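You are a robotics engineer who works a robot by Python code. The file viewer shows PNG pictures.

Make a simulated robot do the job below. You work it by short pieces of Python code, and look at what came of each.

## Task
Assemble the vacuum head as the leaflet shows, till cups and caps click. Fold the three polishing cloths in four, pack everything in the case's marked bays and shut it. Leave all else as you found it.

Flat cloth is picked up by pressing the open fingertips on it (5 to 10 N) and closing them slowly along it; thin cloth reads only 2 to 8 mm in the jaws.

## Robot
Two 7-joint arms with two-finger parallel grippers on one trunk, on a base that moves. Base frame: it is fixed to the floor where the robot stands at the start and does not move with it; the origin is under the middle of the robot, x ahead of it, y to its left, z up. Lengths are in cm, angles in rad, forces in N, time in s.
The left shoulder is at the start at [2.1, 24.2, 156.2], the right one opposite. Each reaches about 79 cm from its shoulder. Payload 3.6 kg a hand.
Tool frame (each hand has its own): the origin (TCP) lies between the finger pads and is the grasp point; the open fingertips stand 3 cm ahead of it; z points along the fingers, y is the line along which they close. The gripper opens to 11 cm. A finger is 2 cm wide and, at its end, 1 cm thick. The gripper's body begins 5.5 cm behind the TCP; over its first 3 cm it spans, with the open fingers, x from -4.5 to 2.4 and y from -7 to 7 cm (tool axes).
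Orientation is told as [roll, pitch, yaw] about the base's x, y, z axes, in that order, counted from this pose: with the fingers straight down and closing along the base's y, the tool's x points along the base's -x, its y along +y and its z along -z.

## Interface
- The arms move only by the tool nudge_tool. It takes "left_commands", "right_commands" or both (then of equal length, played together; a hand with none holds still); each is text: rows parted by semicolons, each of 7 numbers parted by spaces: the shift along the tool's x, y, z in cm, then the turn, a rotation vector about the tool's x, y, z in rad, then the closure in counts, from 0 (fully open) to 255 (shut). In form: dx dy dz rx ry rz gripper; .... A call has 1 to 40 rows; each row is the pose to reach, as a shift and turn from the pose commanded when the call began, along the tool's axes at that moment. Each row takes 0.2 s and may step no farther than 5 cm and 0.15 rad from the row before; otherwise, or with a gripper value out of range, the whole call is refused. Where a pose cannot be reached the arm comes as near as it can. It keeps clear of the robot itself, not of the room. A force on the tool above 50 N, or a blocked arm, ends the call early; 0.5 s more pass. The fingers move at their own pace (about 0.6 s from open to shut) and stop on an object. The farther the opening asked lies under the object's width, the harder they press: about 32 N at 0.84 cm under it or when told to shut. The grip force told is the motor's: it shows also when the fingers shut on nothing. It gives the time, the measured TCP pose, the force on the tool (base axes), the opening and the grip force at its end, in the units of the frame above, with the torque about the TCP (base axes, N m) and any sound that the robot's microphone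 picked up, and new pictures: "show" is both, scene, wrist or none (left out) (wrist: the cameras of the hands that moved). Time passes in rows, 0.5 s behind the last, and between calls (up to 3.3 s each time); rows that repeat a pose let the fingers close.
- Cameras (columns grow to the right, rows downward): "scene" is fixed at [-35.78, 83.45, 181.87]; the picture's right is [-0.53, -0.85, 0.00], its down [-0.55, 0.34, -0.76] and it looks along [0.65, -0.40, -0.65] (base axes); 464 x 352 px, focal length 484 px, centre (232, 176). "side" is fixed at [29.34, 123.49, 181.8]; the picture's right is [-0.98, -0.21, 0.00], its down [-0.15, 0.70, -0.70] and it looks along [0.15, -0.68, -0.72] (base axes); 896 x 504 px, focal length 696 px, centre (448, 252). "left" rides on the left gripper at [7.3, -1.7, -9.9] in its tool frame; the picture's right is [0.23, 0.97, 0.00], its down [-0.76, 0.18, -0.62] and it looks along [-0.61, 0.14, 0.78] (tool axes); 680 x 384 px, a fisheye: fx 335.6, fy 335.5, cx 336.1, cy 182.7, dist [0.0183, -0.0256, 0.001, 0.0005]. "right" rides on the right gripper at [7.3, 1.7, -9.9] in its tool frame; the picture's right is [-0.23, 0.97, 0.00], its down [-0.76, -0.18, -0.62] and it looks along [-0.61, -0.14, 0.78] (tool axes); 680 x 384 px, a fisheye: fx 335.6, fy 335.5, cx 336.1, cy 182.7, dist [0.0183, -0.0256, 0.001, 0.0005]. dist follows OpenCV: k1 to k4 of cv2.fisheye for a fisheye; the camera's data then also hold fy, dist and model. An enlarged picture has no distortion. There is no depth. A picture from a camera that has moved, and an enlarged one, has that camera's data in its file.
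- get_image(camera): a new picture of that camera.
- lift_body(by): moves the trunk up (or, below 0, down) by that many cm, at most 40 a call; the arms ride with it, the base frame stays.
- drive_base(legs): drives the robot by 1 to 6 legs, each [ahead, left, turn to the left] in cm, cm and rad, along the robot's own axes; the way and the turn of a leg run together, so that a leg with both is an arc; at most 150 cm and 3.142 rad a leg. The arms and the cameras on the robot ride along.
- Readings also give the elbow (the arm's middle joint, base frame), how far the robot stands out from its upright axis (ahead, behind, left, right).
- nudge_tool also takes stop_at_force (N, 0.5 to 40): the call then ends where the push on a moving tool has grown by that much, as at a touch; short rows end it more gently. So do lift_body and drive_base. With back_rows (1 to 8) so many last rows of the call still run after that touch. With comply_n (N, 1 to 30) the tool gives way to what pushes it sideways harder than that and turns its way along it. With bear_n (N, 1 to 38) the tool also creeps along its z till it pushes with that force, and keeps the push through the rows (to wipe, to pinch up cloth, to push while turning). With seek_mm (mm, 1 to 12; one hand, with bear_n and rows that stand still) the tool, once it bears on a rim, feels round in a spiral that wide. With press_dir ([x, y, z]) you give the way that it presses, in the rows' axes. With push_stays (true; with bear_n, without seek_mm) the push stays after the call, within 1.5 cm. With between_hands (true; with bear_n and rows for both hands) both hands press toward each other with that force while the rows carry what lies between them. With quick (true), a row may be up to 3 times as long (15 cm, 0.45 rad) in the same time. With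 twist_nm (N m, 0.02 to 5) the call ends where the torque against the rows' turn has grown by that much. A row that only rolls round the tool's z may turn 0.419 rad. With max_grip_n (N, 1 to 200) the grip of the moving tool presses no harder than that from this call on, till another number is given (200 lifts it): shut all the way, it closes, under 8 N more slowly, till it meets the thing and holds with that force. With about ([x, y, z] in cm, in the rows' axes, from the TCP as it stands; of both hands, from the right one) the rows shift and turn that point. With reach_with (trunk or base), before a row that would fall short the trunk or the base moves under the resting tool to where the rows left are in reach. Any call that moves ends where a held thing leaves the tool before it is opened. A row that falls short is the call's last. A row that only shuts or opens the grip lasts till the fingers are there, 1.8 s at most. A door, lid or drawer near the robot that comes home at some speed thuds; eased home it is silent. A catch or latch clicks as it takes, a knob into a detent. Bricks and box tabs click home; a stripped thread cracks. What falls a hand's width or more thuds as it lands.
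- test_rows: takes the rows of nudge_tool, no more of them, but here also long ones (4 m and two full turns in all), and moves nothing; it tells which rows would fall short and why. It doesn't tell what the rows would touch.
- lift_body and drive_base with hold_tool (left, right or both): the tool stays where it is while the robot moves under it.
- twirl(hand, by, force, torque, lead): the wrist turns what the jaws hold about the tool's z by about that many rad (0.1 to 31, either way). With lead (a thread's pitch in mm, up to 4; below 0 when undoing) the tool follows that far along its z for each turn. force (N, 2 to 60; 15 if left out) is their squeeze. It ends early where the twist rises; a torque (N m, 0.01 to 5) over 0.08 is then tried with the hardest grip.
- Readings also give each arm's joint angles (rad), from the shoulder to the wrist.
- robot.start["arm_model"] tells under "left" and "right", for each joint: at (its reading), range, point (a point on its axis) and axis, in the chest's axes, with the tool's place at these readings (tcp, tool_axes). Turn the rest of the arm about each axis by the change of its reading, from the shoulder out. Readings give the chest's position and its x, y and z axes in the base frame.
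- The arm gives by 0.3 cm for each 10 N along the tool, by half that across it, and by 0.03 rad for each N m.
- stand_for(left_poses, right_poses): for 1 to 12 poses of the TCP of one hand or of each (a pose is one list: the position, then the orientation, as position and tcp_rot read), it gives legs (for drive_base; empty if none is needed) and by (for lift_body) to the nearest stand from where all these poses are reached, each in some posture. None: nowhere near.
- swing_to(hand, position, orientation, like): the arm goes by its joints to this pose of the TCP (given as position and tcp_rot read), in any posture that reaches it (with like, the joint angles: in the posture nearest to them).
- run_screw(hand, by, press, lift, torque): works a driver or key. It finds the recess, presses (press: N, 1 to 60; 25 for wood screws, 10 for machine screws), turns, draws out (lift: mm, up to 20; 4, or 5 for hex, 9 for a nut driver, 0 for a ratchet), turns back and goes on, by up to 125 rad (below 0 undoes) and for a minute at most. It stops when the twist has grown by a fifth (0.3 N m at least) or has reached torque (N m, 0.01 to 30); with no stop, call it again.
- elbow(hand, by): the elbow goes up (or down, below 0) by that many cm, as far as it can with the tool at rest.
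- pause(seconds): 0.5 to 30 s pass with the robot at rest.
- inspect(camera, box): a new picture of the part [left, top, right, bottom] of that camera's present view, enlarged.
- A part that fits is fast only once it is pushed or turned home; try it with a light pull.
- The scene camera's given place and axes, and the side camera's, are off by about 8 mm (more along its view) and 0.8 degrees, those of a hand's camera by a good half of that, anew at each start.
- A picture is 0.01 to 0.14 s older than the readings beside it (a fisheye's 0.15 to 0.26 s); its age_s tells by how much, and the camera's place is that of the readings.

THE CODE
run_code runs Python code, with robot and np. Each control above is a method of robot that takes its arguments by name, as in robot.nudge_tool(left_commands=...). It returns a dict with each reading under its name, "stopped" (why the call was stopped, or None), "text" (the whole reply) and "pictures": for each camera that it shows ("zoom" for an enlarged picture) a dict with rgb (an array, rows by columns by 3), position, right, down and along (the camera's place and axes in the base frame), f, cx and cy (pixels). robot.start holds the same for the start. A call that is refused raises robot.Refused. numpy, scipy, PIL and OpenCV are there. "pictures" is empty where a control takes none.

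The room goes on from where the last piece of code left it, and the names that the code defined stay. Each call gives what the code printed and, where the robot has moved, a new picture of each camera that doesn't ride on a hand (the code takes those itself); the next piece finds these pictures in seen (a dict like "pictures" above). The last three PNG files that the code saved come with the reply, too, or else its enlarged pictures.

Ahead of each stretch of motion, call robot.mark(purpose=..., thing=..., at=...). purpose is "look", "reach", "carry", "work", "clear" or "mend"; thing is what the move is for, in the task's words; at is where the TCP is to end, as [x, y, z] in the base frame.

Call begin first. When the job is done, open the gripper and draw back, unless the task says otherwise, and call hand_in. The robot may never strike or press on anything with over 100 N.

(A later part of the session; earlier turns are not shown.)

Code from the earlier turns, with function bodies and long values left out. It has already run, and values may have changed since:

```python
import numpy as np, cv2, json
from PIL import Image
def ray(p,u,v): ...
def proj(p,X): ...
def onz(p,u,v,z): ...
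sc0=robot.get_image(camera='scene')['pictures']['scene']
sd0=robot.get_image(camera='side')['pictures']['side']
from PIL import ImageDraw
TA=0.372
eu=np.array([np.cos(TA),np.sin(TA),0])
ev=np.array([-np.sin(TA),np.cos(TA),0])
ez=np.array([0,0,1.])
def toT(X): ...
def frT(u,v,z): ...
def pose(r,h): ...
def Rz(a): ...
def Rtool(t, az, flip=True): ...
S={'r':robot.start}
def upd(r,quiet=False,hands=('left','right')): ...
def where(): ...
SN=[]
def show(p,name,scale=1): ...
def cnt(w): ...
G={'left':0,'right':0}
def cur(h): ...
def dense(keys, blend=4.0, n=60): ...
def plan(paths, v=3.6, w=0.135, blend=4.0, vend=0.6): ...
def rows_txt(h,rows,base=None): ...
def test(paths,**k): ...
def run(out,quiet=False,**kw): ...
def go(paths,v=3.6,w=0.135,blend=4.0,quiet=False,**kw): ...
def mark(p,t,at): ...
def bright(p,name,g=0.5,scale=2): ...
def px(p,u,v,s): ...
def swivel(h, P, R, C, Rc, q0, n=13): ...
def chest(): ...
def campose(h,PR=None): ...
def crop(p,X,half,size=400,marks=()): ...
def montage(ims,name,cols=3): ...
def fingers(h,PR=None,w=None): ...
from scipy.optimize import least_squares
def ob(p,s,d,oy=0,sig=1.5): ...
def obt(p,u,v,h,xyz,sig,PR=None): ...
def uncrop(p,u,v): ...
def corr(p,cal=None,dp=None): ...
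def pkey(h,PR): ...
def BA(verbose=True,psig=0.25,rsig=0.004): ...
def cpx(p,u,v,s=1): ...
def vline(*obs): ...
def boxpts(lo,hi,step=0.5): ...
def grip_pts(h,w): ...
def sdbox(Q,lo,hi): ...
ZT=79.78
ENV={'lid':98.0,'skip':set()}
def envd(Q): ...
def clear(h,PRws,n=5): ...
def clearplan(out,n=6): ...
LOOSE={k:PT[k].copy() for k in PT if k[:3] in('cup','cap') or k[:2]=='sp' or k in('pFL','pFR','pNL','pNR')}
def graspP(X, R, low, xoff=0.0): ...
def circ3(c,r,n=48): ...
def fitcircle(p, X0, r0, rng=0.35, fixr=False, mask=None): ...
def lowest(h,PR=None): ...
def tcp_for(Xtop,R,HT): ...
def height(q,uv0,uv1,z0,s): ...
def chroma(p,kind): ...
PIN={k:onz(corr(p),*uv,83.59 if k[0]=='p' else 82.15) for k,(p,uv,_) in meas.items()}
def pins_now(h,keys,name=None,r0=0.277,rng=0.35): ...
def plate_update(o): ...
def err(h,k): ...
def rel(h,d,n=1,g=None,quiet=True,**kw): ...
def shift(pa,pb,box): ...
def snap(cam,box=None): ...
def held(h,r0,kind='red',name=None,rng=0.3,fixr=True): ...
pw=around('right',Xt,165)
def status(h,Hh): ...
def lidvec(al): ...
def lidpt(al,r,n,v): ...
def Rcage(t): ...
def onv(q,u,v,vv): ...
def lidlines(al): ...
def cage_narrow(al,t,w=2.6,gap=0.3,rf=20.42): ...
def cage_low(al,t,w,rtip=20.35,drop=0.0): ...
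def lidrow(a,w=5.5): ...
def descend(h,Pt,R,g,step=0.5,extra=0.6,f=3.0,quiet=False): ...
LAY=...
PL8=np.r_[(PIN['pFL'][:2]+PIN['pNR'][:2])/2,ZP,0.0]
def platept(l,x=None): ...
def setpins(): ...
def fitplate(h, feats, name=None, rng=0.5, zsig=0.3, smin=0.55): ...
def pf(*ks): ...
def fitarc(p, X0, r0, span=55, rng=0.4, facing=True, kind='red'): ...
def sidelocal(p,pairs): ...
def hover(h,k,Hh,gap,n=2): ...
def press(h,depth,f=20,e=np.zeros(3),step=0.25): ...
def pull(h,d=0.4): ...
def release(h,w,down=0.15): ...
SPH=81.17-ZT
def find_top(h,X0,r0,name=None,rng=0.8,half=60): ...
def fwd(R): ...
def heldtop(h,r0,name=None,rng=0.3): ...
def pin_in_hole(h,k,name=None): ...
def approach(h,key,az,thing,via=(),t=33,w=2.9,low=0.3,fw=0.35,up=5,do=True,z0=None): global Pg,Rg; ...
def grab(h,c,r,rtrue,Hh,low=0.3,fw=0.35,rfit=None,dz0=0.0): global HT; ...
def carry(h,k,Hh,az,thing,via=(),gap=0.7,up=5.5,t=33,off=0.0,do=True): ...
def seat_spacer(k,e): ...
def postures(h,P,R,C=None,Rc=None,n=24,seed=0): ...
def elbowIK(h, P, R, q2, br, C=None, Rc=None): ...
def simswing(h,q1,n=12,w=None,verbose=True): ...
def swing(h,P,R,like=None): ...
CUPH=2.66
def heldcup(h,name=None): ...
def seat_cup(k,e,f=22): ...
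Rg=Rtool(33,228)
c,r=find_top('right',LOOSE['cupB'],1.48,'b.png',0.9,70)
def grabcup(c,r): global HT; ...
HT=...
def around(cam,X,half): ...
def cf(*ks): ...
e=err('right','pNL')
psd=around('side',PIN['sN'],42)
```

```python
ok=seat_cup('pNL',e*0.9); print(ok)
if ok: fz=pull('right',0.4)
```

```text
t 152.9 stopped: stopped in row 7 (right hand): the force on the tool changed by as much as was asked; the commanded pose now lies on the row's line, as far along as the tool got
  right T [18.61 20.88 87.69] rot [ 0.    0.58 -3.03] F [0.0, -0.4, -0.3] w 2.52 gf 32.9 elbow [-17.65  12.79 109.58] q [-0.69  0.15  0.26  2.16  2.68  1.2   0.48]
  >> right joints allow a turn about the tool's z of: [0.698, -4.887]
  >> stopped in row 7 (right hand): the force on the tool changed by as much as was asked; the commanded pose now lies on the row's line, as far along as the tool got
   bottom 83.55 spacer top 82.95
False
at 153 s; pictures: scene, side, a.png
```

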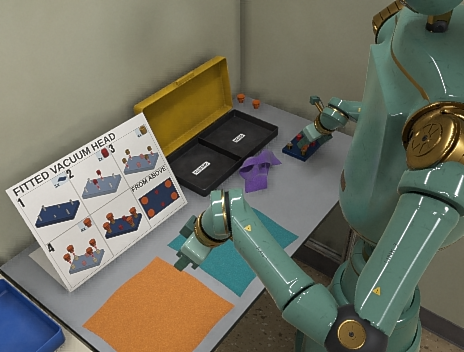

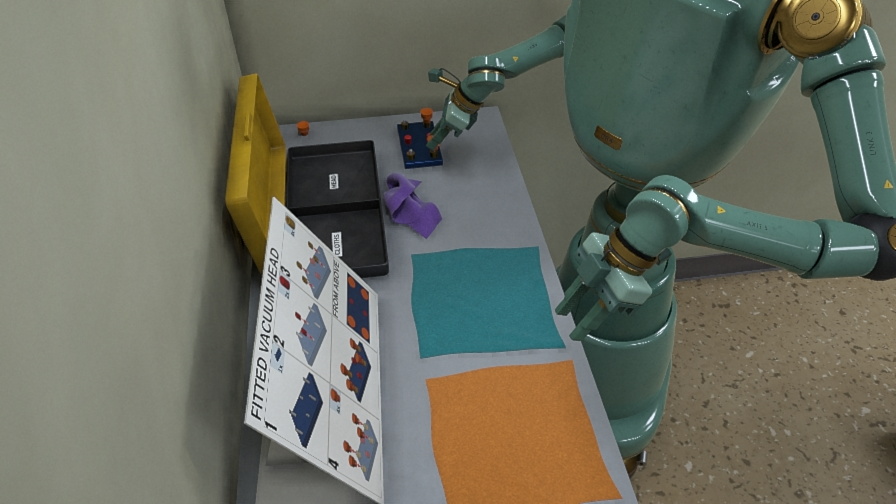

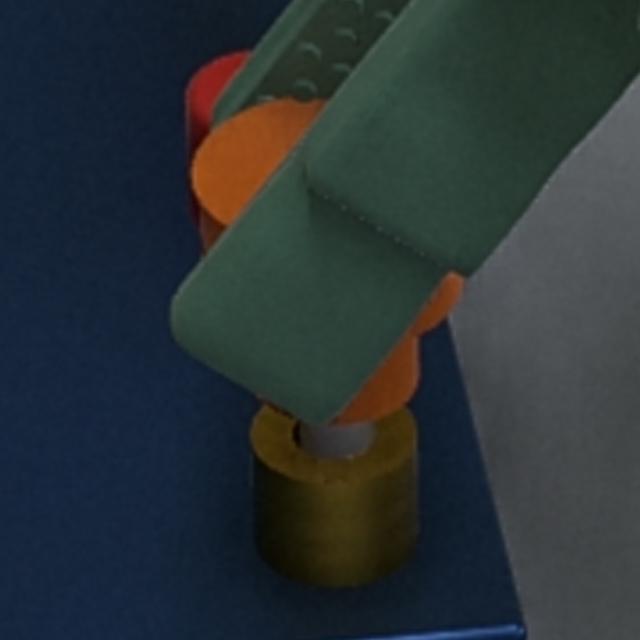

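```python
P,R=cur('right'); Xt=P+R@HT; p=around('right',Xt,62); show(p,'b.png')
fitplate('right',{**pf('pFL','pFR'),**cf('pNR')},None,smin=0.5)
HT=heldcup('right'); e=err('right','pNL')
r=press('right',1.9,33,e*0.6,0.2); status('right',CUPH); print(PL8[2]+SPH)
psd=around('side',PIN['sN'],42); crop(corr(psd),PIN['pNL'],90,640)[0].save('a.png')
```

```text
plate [22.2  14.61 81.64] yaw 0.35 px res [0.0, 0.2, 0.9, -0.6, -0.9, 0.1]
   cup in tool [0.003, -0.01, 1.766] semi-axes [1.48 1.43]
   pin - part (u,v) [-0.09 -0.06]
t 155.2 stopped: None
  right T [18.58 20.88 86.93] rot [ 0.01  0.59 -3.03] F [0.4, -1.2, 30.0] w 2.69 gf 32.4 elbow [-17.76  13.36 109.29] q [-0.68  0.13  0.26  2.13  2.67  1.16  0.49]
  >> right joints allow a turn about the tool's z of: [0.524, -4.887]
  >> heard: snap
   part bottom z 82.81 F [0.4, -1.2, 30.0]
83.02550728629548
at 155 s; pictures: scene, side, b.png, a.png
```

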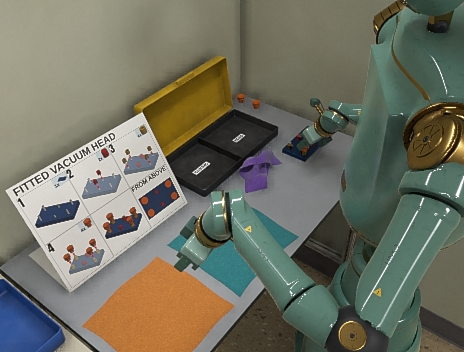

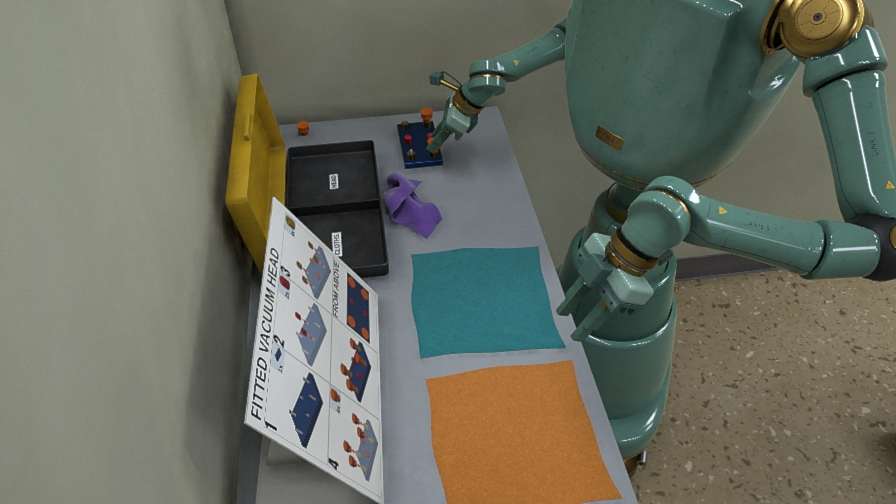

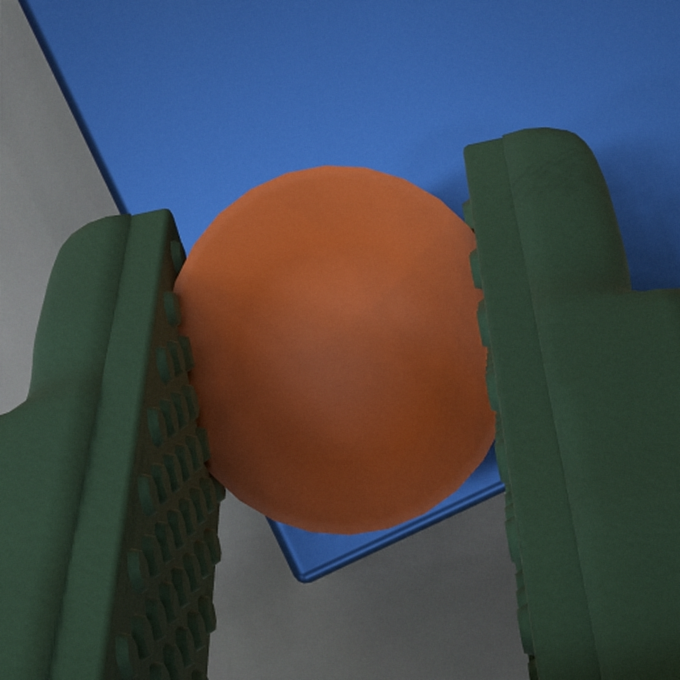

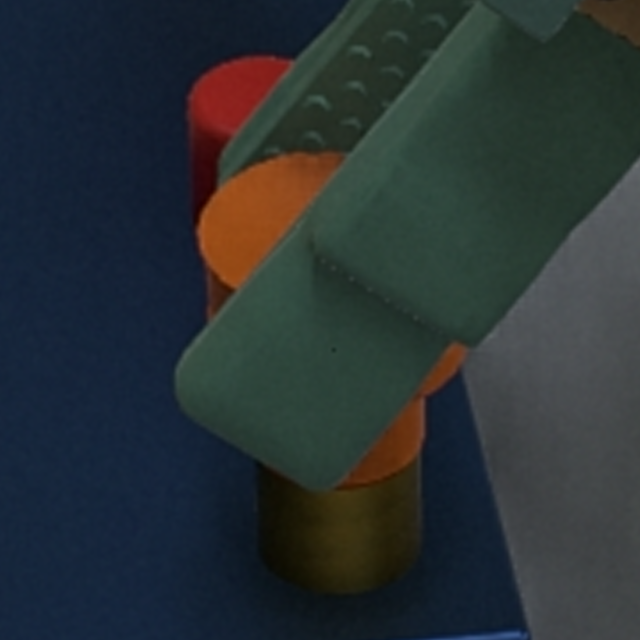

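```python
P,R=cur('right'); r=run({'right':[(P+0.7*ez,R,255),(P+1.3*ez,R,255),(P+1.3*ez,R,255),(P+1.3*ez,R,255)]},True); print('pull',r['right_ft_force'],cur('right')[0][2]-P[2])
if r['right_ft_force'][2]<-1.5:
    P,R=cur('right'); mark('clear','cup',P+4*ez); release('right',4.8,0.15)
    LOOSE['cupNL']=platept((-2.7,6,SPH+CUPH))
for k,azs in (('cupC',(150,160,170)),('cupD',(145,155,165))):
    ENV['skip']={k,'cupC'}
    for az in azs:
        Rg=Rtool(33,az); Pg=graspP(np.r_[LOOSE[k][:2],ZT+1.0],Rg,0.0)+0.3*fwd(Rg); print(k,az,end=''); clear('right',[(Pg,Rg,4.5)],4)
ENV['skip']=set()
```

```text
pull [-0.8, 0.6, -2.3] 0.05999999999998806
cupC 150  clearance: [('finger', 'table', 1.0), ('finger', 'cupD', 3.29), ('cam', 'wallR', 3.4), ('body', 'wallR', 3.59)]
cupC 160  clearance: [('finger', 'table', 1.0), ('body', 'wallR', 2.89), ('cam', 'wallR', 3.52), ('finger', 'wallR', 3.76)]
cupC 170  clearance: [('finger', 'table', 1.0), ('body', 'wallR', 2.31), ('finger', 'wallR', 3.59), ('cam', 'wallR', 3.75)]
cupD 145  clearance: [('body', 'lid', 0.93), ('finger', 'table', 1.0), ('finger', 'wallB', 2.49), ('finger', 'lid', 3.18)]
cupD 155  clearance: [('finger', 'table', 1.0), ('body', 'lid', 2.01), ('finger', 'wallB', 2.85), ('body', 'wallR', 3.15)]
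cupD 165  clearance: [('finger', 'table', 1.0), ('body', 'wallR', 2.51), ('body', 'lid', 3.0), ('finger', 'wallB', 3.29)]
at 157 s; pictures: scene, side
```

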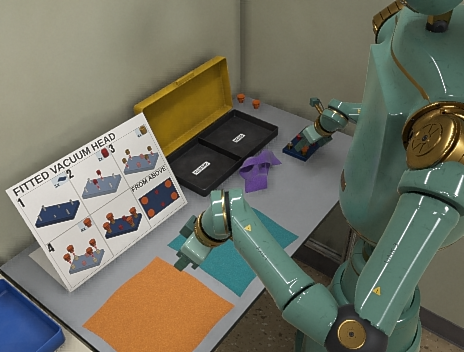

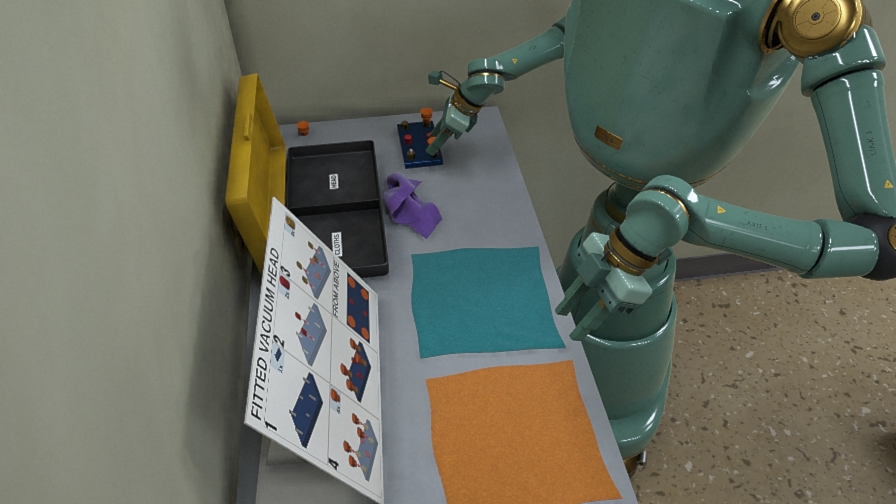

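```python
P,R=cur('right'); Rg=Rtool(33,158); Pg=graspP(np.r_[LOOSE['cupC'][:2],ZT+1.0],Rg,0.0)+0.3*fwd(Rg); Ppre=Pg-1.6*fwd(Rg)+3.0*ez
paths={'right':[(P+4.5*ez,R,None),(frT(32,14,91.5),Rg,None),(Ppre+2*ez-2*fwd(Rg),Rg,cnt(4.8)),(Ppre,Rg,cnt(4.8))]}
out=plan(paths,blend=2.5); clearplan(out); r=test({'right':paths['right']+[(Pg,Rg)]},blend=2.5)
if 'every row' in r['text']:
    mark('reach','cup',Pg); run(out); c,r=find_top('right',LOOSE['cupC'],1.48,'b.png',0.9,70)
```

```text
clearance: [('finger', 'cupNL', 0.93), ('finger', 'purple', 1.42), ('finger', 'cupC', 2.06), ('finger', 'pNL', 2.3), ('finger', 'cap2', 3.12), ('body', 'wallR', 3.62)]
13 rows: every row is in reach
t 159.9 stopped: None
  right T [46.91  6.34 86.82] rot [-0.01  0.58  3.12] F [0.2, -0.1, -0.6] w 4.76 gf 0.0 elbow [ 10.73  20.61 107.7 ] q [ 0.33  0.37  0.85  1.04  2.86  1.08 -0.27]
  >> right joints allow a turn about the tool's z of: [4.538, -2.618]
   found [49.32  5.   82.44] r 1.471 score 0.59
at 160 s; pictures: scene, side, b.png
```

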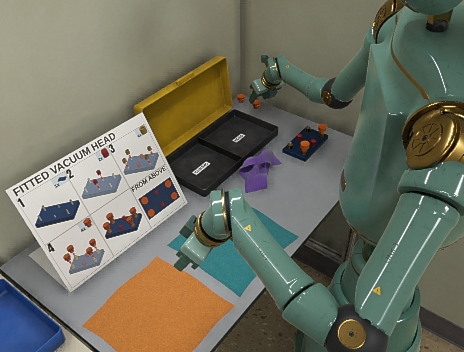

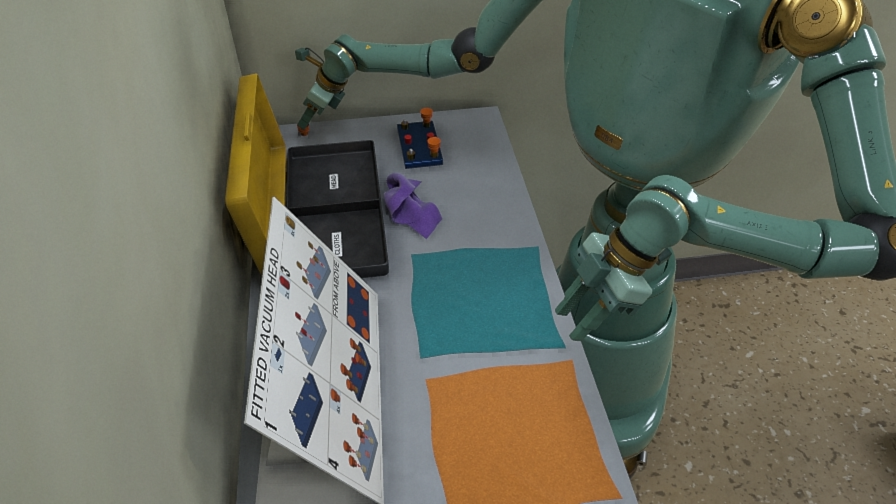

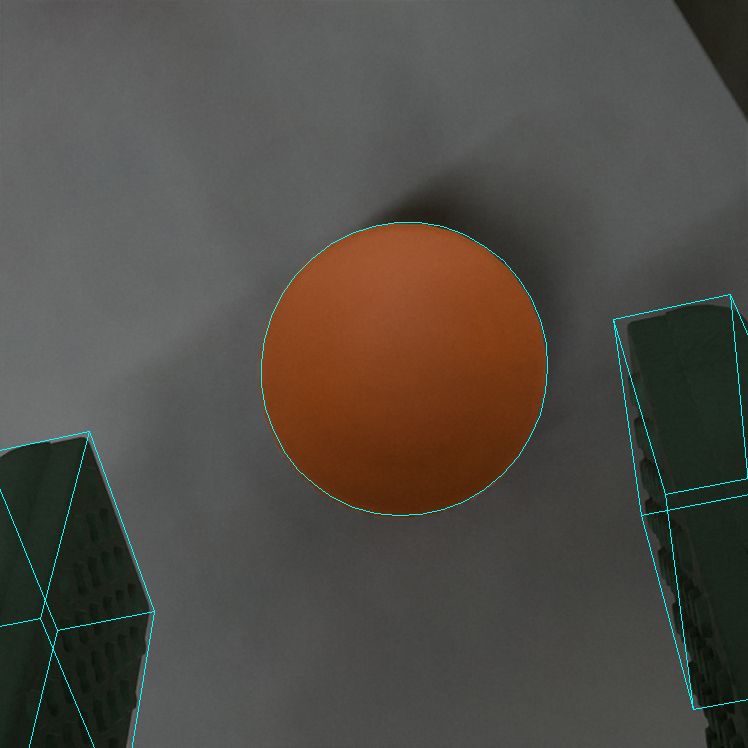

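```python
def edge_obs(q,hx,hy,rng=0.7):
    a=q['rgb'].astype(np.float32)+3; s=a.sum(2); blue=cv2.GaussianBlur((a[...,2]-a[...,0])/s,(0,0),0.8); green=(a[...,1]-(a[...,0]+a[...,2])/2)/s
    H,W=blue.shape; out=[]; ts=np.arange(-rng,rng,0.008)
    for nm,nrm,pts in (('F',(1,0),[(hx,y) for y in np.arange(-hy+.5,hy-.4,.25)]),('N',(-1,0),[(-hx,y) for y in np.arange(-hy+.5,hy-.4,.25)]),('L',(0,1),[(x,hy) for x in np.arange(-hx+.5,hx-.4,.25)]),('R',(0,-1),[(x,-hy) for x in np.arange(-hx+.5,hx-.4,.25)])):
        cl=Rz(-PL8[3])@(q['position']-PL8[:3]); lim=hx if nm in'FN' else hy
        if cl[0]*nrm[0]+cl[1]*nrm[1]>lim: continue   # side wall would show
        for x,y in pts:
            Q=np.array([platept((x+nrm[0]*t,y+nrm[1]*t,-0.08)) for t in ts[[0,-1]]]); Q=Q[0]+(Q[1]-Q[0])*np.linspace(0,1,len(ts))[:,None]; uv=proj(q,Q).astype(np.float32)
            if uv.min()<2 or uv[:,0].max()>W-3 or uv[:,1].max()>H-3: continue
            b=cv2.remap(blue,uv[None,:,0],uv[None,:,1],cv2.INTER_LINEAR)[0]; g=cv2.remap(green,uv[None,:,0],uv[None,:,1],cv2.INTER_LINEAR)[0]
            i=np.where(b>0.09)[0]
            if len(i)<15: continue
            i=i.max()
            if i<22 or i>len(ts)-22: continue
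            if b[i-22:i].min()<0.08 or np.abs(b[i+8:i+22]).max()>0.045 or np.abs(g[i+8:i+22]).max()>0.025: continue
            out.append((nm,uv[i]))
    return out
# calibrate the plate's outline on the earlier wide picture
keep=PL8.copy(); qw=corr(pw); a_,b_=[fitcircle(qw,X,0.3,0.35)[0] for X in (frT(24.62,20.8,83.59),frT(24.56,8.86,83.59))]
k_=12/np.linalg.norm(a_-b_); o=qw['position']; a_,b_=o+(a_-o)*k_,o+(b_-o)*k_; d=a_-b_
PL8[3]=np.arctan2(d[1],d[0])-np.pi/2; PL8[:3]=(a_+b_)/2-Rz(PL8[3])@np.array([2.7,0,2.28])
E=edge_obs(qw,4.2,8.0)
for nm in 'FLR':
    L=np.array([Rz(-PL8[3])@(onz(qw,*uv,PL8[2]-0.08)-PL8[:3]) for n_,uv in E if n_==nm]); print(nm,len(L),np.median(L,0) if len(L) else '',L.std(0) if len(L) else '')
PL8[:]=keep; setpins()
grabcup(c,r); del LOOSE['cupC']
if carry('right','pFR',CUPH,155,'cup',up=5.5,gap=0.7,via=[]):
    show(snap('right'),'b.png',1.4); HT=heldcup('right')
```

```text
F 58 [ 4.51  0.37 -0.08] [0.01 4.51 0.  ]
L 29 [ 0.05  8.04 -0.08] [2.09 0.   0.  ]
R 17 [ 1.55 -7.91 -0.08] [1.22 0.01 0.  ]
   found [49.37  5.07 82.34] r 1.492 score 0.59
   in tool [0.11 0.06 1.67]
   width 1.8 grip 31.3
   cup in tool [0.083, 0.009, 1.654] semi-axes [1.49 1.05]
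  clearance: [('finger', 'pFR', 1.83), ('body', 'wallR', 2.73), ('finger', 'table', 2.74), ('finger', 'cupNR', 2.93), ('cam', 'wallR', 3.25), ('finger', 'cupD', 4.05)]
11 rows: every row is in reach
t 165.6 stopped: None
  right T [24.02  8.89 88.58] rot [-0.01  0.57  3.07] F [0.1, -0.3, -0.1] w 2.28 gf 32.8 elbow [ 12.58  41.02 112.1 ] q [ 0.87 -0.18  2.1   1.97  2.69  1.4  -1.68]
  >> right joints allow a turn about the tool's z of: [5.236, -0.698]
   cup in tool [0.09, -0.003, 1.658] semi-axes [1.48 1.35]
at 166 s; pictures: scene, side, b.png
```

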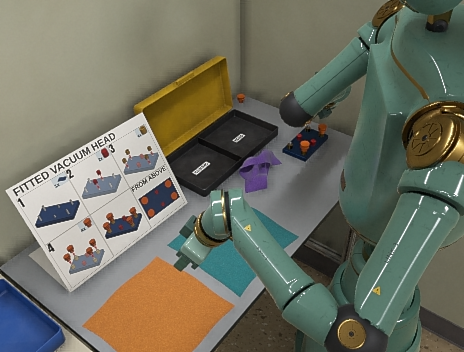

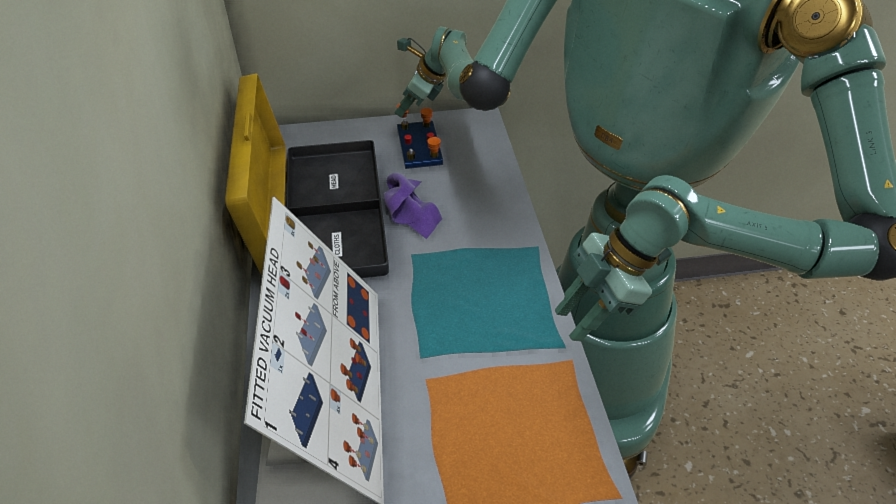

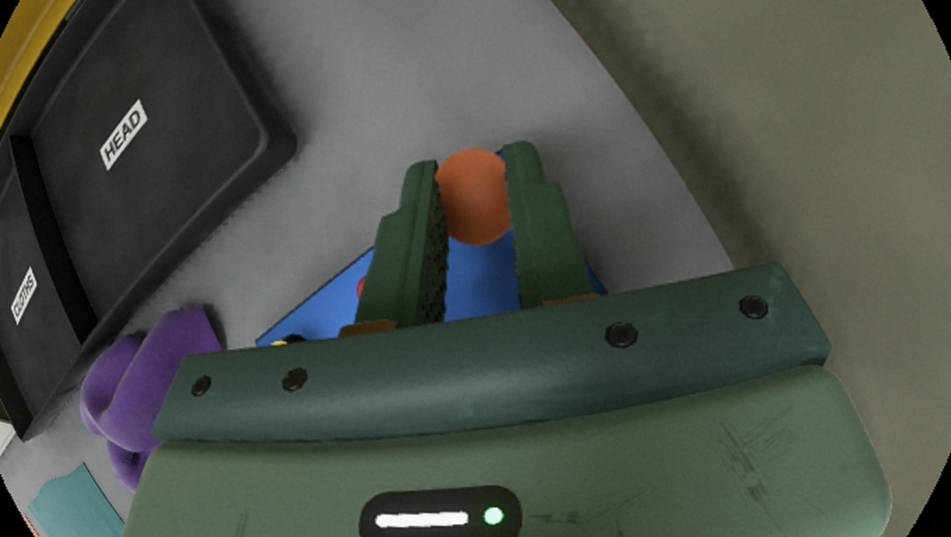

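```python
def fitedges(h,centres,name=None,zsig=0.25):
    EO=[];ims=[]
    for X,half in centres:
        q=corr(around(h,X,half)); E=edge_obs(q,4.51,8.0); EO+=[(n,q,uv) for n,uv in E]
        im=Image.fromarray(q['rgb']); d=ImageDraw.Draw(im)
        for n,uv in E: d.ellipse([uv[0]-3,uv[1]-3,uv[0]+3,uv[1]+3],outline=(255,0,255))
        ims.append(im.resize((500,500)))
    if name: montage(ims,name,len(ims))
    x0=PL8.copy(); rays=[(n,*ray(q,*uv)) for n,q,uv in EO]
    def res(x):
        o_=[]
        for n,o,d in rays:
            L=Rz(-x[3])@(o+d*(x[2]-0.08-o[2])/d[2]-x[:3]); o_.append({'F':L[0]-4.51,'N':-L[0]-4.51,'L':L[1]-8.04,'R':-L[1]-7.91}[n]/0.02)
        return np.r_[o_,(x[2]-x0[2])/zsig,(x[3]-x0[3])/0.02,(x[:2]-x0[:2])/0.5]
    s=least_squares(res,x0,loss='soft_l1'); PL8[:]=s.x; setpins()
    print('   edges',{n:sum(1 for r_ in rays if r_[0]==n) for n in 'FNLR'},'plate',toT(PL8[:3]),'yaw %.2f'%np.degrees(PL8[3]-TA),'rms',round(float(np.sqrt(np.mean(s.fun[:-4]**2))*0.02),3))
fitedges('right',[(platept((4,3,0)),70),(platept((0,-7,0)),80)],'b.png'); e=err('right','pFR'); status('right',CUPH); print(PIN['pFR'][2])
psd=around('side',PIN['sF'],42); psc=around('scene',PIN['pFR'],38)
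montage([crop(corr(psd),PIN['pFR']+0.7*ez,70,600)[0],crop(corr(psc),PIN['pFR']+0.7*ez,55,600)[0]],'a.png',2)
```

```text
edges {'F': 34, 'N': 0, 'L': 1, 'R': 0} plate [21.8  14.36 81.59] yaw 0.18 rms 0.003
   pin - part (u,v) [-0.39 -0.12]
   part bottom z 84.58 F [0.1, -0.3, -0.1]
83.86968020667884
at 166 s; pictures: b.png, a.png
```

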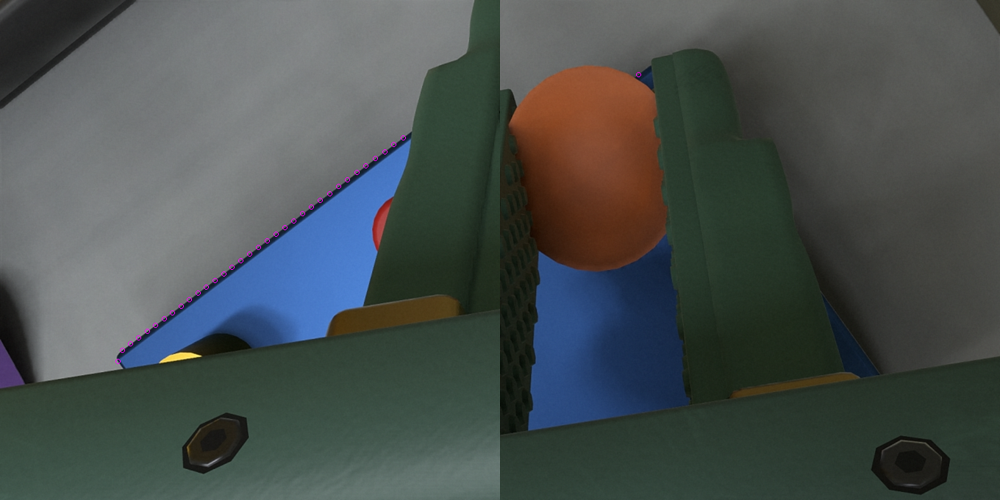

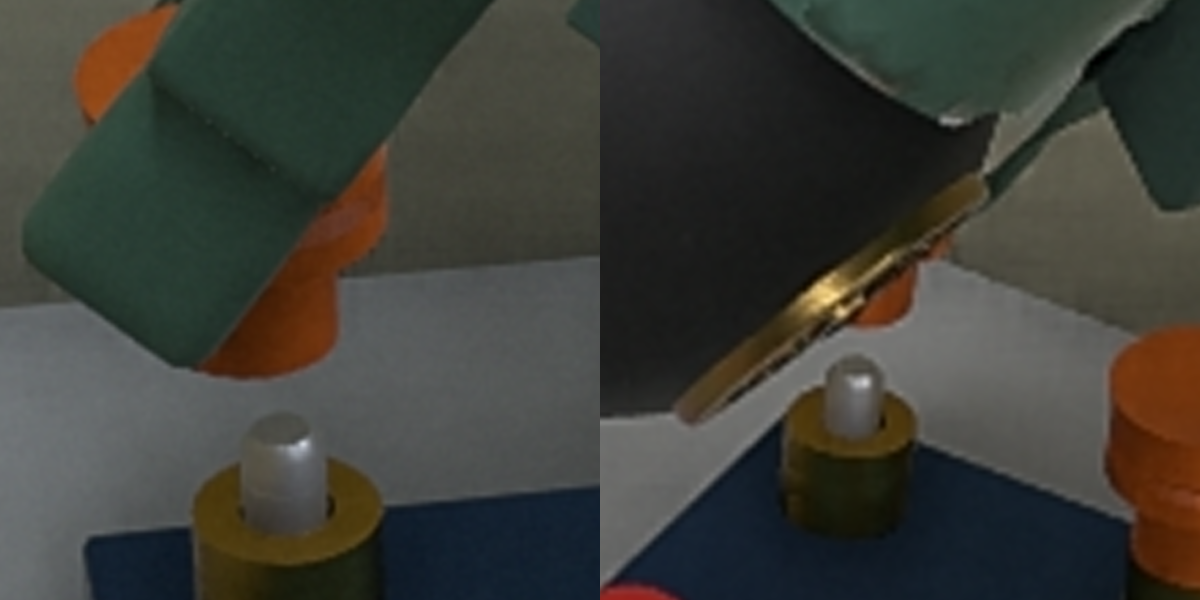

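```python
def edge_obs(q,hx,hy,rng=0.9):
    a=cv2.GaussianBlur(q['rgb'].astype(np.float32),(0,0),0.8)+3; s=a.sum(2); blue=(a[...,2]-a[...,0])/s; green=(a[...,1]-(a[...,0]+a[...,2])/2)/s
    H,W=blue.shape; out=[]; ts=np.arange(-rng,rng,0.008)
    for nm,nrm,pts in (('F',(1,0),[(hx,y) for y in np.arange(-hy+.5,hy-.4,.25)]),('N',(-1,0),[(-hx,y) for y in np.arange(-hy+.5,hy-.4,.25)]),('L',(0,1),[(x,hy) for x in np.arange(-hx+.3,hx-.25,.12)]),('R',(0,-1),[(x,-hy) for x in np.arange(-hx+.3,hx-.25,.12)])):
        cl=Rz(-PL8[3])@(q['position']-PL8[:3]); lim=hx if nm in'FN' else hy
        if cl[0]*nrm[0]+cl[1]*nrm[1]>lim+0.3: continue
        for x,y in pts:
            Q=np.array([platept((x+nrm[0]*t,y+nrm[1]*t,-0.08)) for t in ts[[0,-1]]]); Q=Q[0]+(Q[1]-Q[0])*np.linspace(0,1,len(ts))[:,None]; uv=proj(q,Q).astype(np.float32)
            ok=(uv.min(1)>2)&(uv[:,0]<W-3)&(uv[:,1]<H-3)
            b=cv2.remap(blue,uv[None,:,0],uv[None,:,1],cv2.INTER_LINEAR)[0]; g=cv2.remap(green,uv[None,:,0],uv[None,:,1],cv2.INTER_LINEAR)[0]
            i=np.where((b>0.07)&ok)[0]
            if len(i)<12: continue
            i=i.max()
            if i<14 or i>len(ts)-22 or not ok[i-14:i+22].all(): continue
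            if b[i-14:i].min()<0.06 or np.abs(b[i+8:i+22]).max()>0.065 or np.abs(g[i+8:i+22]).max()>0.03: continue
            out.append((nm,uv[i]))
    return out
fitedges('right',[(platept((4,3,0)),70),(platept((0,-7,0)),80)],'b.png'); e=err('right','pFR'); status('right',CUPH); print(PIN['pFR'][2])
```

```text
edges {'F': 34, 'N': 0, 'L': 0, 'R': 5} plate [21.8  14.62 81.59] yaw 0.18 rms 0.0
   pin - part (u,v) [-0.39  0.14]
   part bottom z 84.58 F [0.1, -0.3, -0.1]
83.86793835322561
at 166 s; pictures: b.png
```

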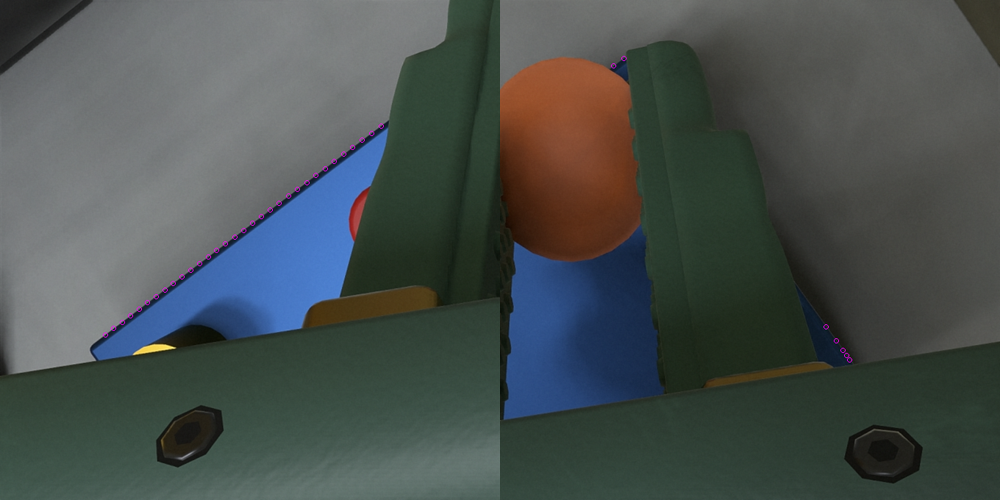

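```python
PL8[2]=81.33; setpins()
rel('right',-0.33*eu+0.13*ev-0.45*ez,2)
fitedges('right',[(platept((4,3,0)),70),(platept((0,-7,0)),80)],'b.png',zsig=0.15); e=err('right','pFR'); status('right',CUPH); print(PIN['pFR'][2])
psd=around('side',PIN['sF'],42); psc=around('scene',PIN['pFR'],38)
montage([crop(corr(psd),PIN['pFR']+0.7*ez,70,600)[0],crop(corr(psc),PIN['pFR']+0.7*ez,55,600)[0]],'a.png',2)
```

```text
edges {'F': 33, 'N': 0, 'L': 2, 'R': 1} plate [21.83 14.62 81.22] yaw 0.29 rms 0.002
   pin - part (u,v) [-0.05 -0.  ]
   part bottom z 84.08 F [0.1, -0.2, -0.4]
83.49715863400199
at 166 s; pictures: scene, side, b.png, a.png
```

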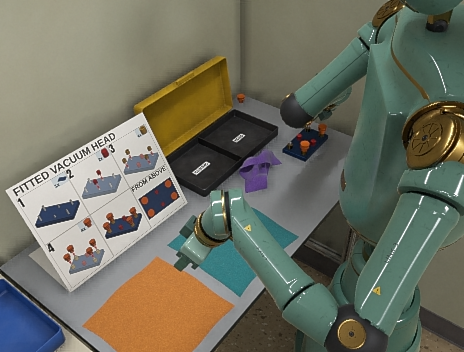

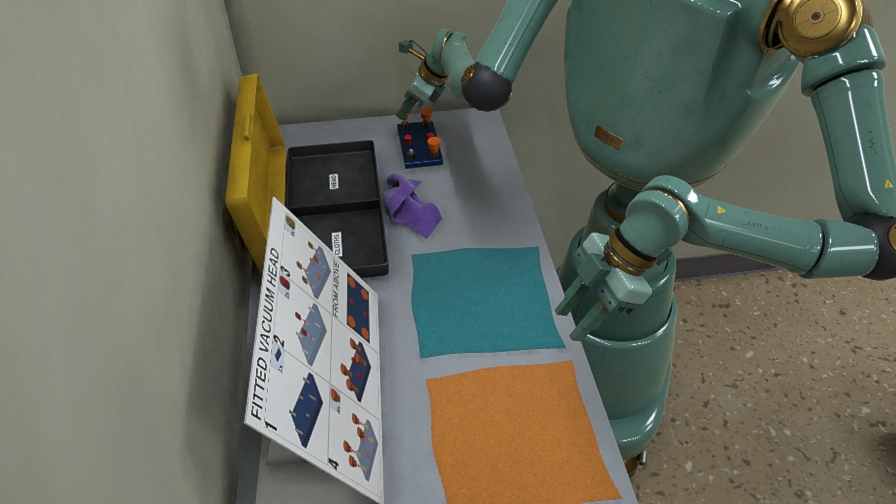

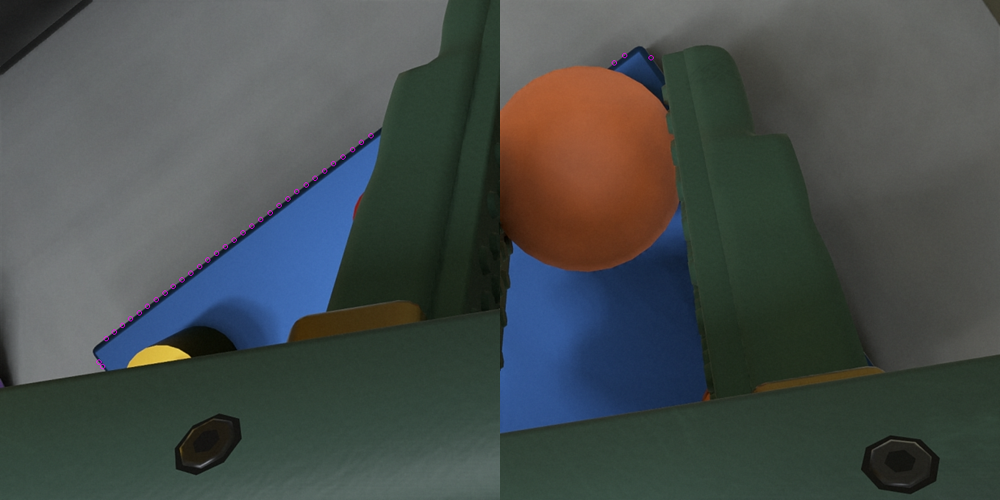

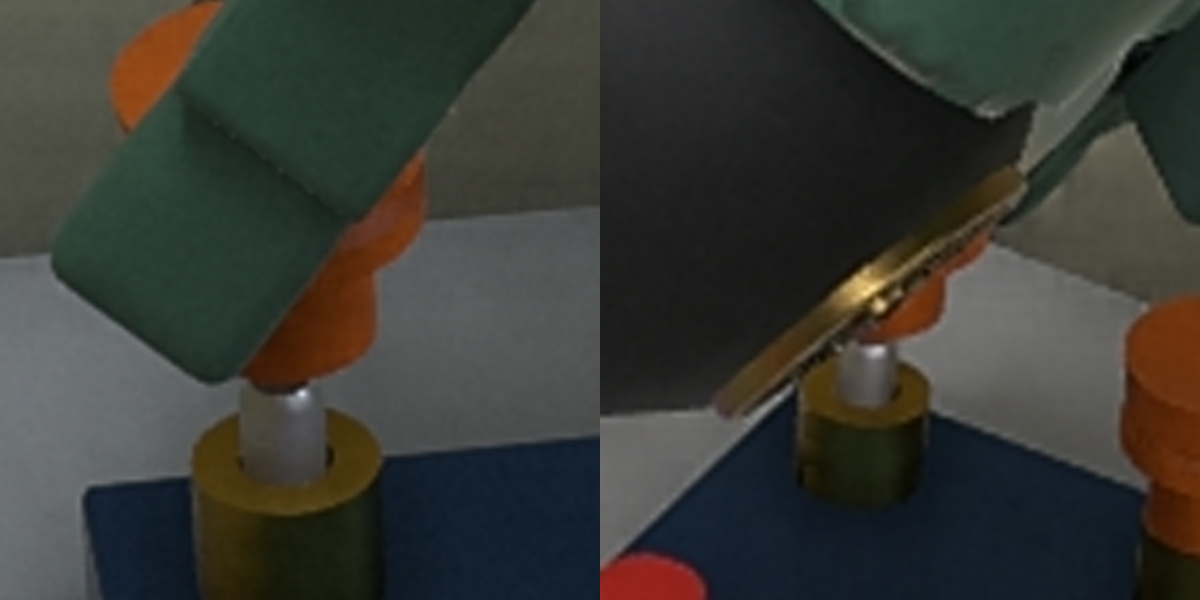

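```python
ok=seat_cup('pFR',-0.02*eu+0.08*ev,f=30); print(ok,S['r']['right_ft_force'])
```

```text
t 168.8 stopped: None
  right T [23.72  9.1  86.66] rot [-0.01  0.59  3.07] F [-0.6, 1.2, 22.8] w 2.69 gf 31.9 elbow [ 11.83  40.79 111.41] q [ 0.84 -0.19  2.12  1.91  2.76  1.33 -1.67]
  >> right joints allow a turn about the tool's z of: [5.236, -0.698]
  >> heard: snap
   bottom 82.67 spacer top 82.61
True [-0.6, 1.2, 22.8]
at 169 s; pictures: scene, side, a.png
```

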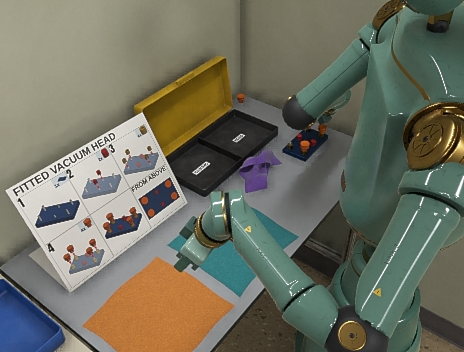

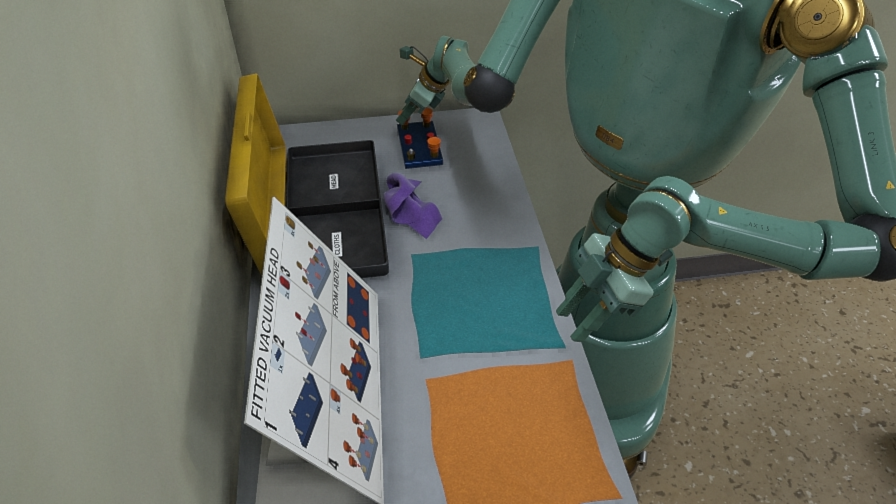

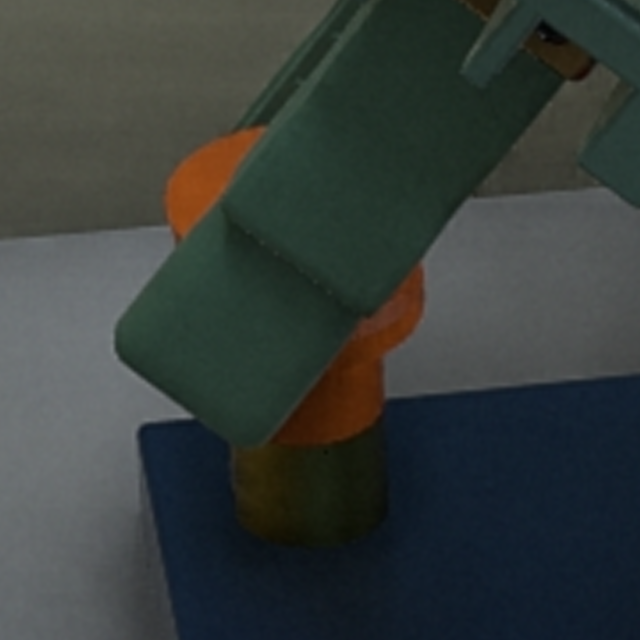

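```python
P,R=cur('right'); r=run({'right':[(P+0.6*ez,R,255),(P+1.1*ez,R,255),(P+1.1*ez,R,255),(P+1.1*ez,R,255)]},True); print('pull',r['right_ft_force'],cur('right')[0][2]-P[2])
if r['right_ft_force'][2]<-1.5:
    P,R=cur('right'); mark('clear','cup',P+4*ez); release('right',4.6,0.15)
    LOOSE['cupFR']=platept((2.7,-6,SPH+CUPH))
    P,R=cur('right'); Rg=Rtool(33,160); Pg=graspP(np.r_[LOOSE['cupD'][:2],ZT+1.0],Rg,0.0)+0.3*fwd(Rg); Ppre=Pg-1.6*fwd(Rg)+3.0*ez
    paths={'right':[(P+4.5*ez,R,None),(frT(46,9.5,101),Rg,None)]}
    out=plan(paths,blend=3); clearplan(out); r=test(paths,blend=3)
    if 'every row' in r['text']:
        mark('reach','cup',Pg); run(out); upd(robot.lift_body(by=-11)); where()
        paths={'right':[(Ppre+1*ez-2*fwd(Rg),Rg,None),(Ppre,Rg,None)]}
        out=plan(paths,blend=2); clearplan(out); r=test({'right':paths['right']+[(Pg,Rg)]},blend=2)
```

```text
pull [-0.5, -0.3, -5.5] 0.020000000000010232
  clearance: [('finger', 'cupFR', 0.81), ('finger', 'pFR', 2.11), ('finger', 'cupNR', 2.48), ('finger', 'cap1', 3.51), ('finger', 'pNR', 4.11), ('finger', 'plate', 4.13)]
10 rows: every row is in reach
t 172.9 stopped: None
  right T [ 46.03   9.44 101.04] rot [-0.01  0.57 -3.12] F [-0.2, -0.2, -0.3] w 4.56 gf 0.0 elbow [ 22.3   37.67 122.2 ] q [ 1.23  0.06  1.75  1.57  2.08  1.26 -1.31]
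  >> right joints allow a turn about the tool's z of: [5.236, -2.793]
t 174.7 stopped: None
  left T [ 8.1  90.07 94.09] rot [ 0.   -0.53  0.54] F [0.2, 0.3, -0.5] w 3.84 gf 0.0 elbow [-28.86  96.94 107.7 ] q [ 0.71  0.95 -0.84  2.12  1.23 -1.51  1.02]
  right T [45.99  9.46 90.05] rot [-0.01  0.57 -3.12] F [-0.1, -0.4, -0.1] w 4.56 gf 0.3 elbow [ 18.59  35.27 101.  ] q [ 0.87  0.07  1.36  1.65  2.24  1.61 -1.1 ]
base T [-19.67  45.57] hd 0.544 chest [-16.73  47.9  123.29] [50.0, 30.0, 56.0, 69.0]
  clearance: [('finger', 'cupD', 2.01), ('body', 'lid', 2.73), ('body', 'wallR', 3.36), ('cam', 'wallR', 3.99), ('finger', 'table', 4.0), ('finger', 'lid', 4.06)]
5 rows: every row is in reach
at 175 s; pictures: scene, side
```

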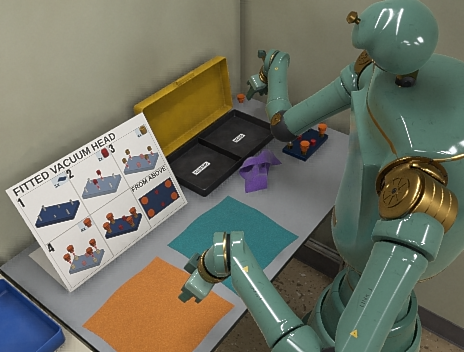

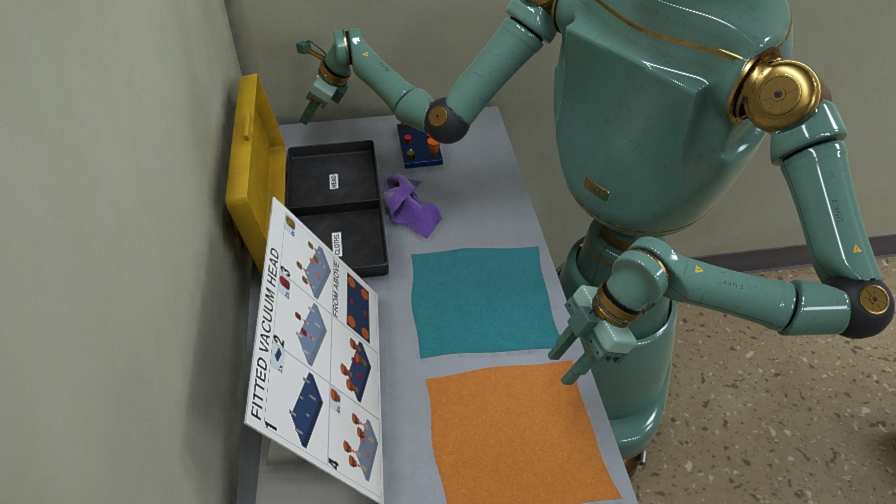

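```python
run(out,True); c,r=find_top('right',LOOSE['cupD'],1.48,'c.png',0.9,70)
grabcup(c,r); del LOOSE['cupD']; PL8[2]=81.4; setpins()
for az in (205,220,190):
    print(az)
    if carry('right','pFL',CUPH,az,'cup',up=4.5,gap=0.7,via=[(frT(47,8.5,92),Rtool(33,165),None),(frT(35,15,92.5),Rtool(33,(az+165)/2),None)]):
        show(snap('right'),'b.png',1.4); HT=heldcup('right')
        fitedges('right',[(platept((3.5,6,0)),75),(platept((4,-3,0)),70)],'a.png',zsig=0.2); e=err('right','pFL'); status('right',CUPH); print(PIN['pFL'][2]); break
```

```text
found [56.47  5.03 82.44] r 1.46 score 0.59
   found [56.53  5.07 82.2 ] r 1.492 score 0.59
   in tool [ 0.08 -0.04  1.59]
   width 1.8 grip 31.6
   cup in tool [0.065, -0.006, 1.585] semi-axes [1.49 1.02]
205
  clearance: [('finger', 'pFL', 1.55), ('body', 'wallR', 2.45), ('finger', 'cupNL', 2.47), ('finger', 'purple', 2.53), ('finger', 'table', 2.59), ('body', 'lid', 2.87)]
14 rows: every row is in reach
t 181.8 stopped: None
  right T [23.66 20.19 88.24] rot [-0.    0.58 -2.34] F [-0.2, -0.3, 0.1] w 2.31 gf 32.5 elbow [ 8.23 43.38 97.81] q [ 0.72 -0.33  1.75  2.37  2.1   2.61 -2.7 ]
  >> right joints allow a turn about the tool's z of: [6.283, 0.0]
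   cup in tool [0.06, -0.016, 1.581] semi-axes [1.48 1.36]
   edges {'F': 49, 'N': 0, 'L': 0, 'R': 0} plate [21.96 14.62 81.4 ] yaw 0.14 rms 0.002
   pin - part (u,v) [0.17 0.03]
   part bottom z 84.29 F [-0.2, -0.3, 0.1]
83.6831861303636
at 182 s; pictures: scene, side, c.png, b.png, a.png
```

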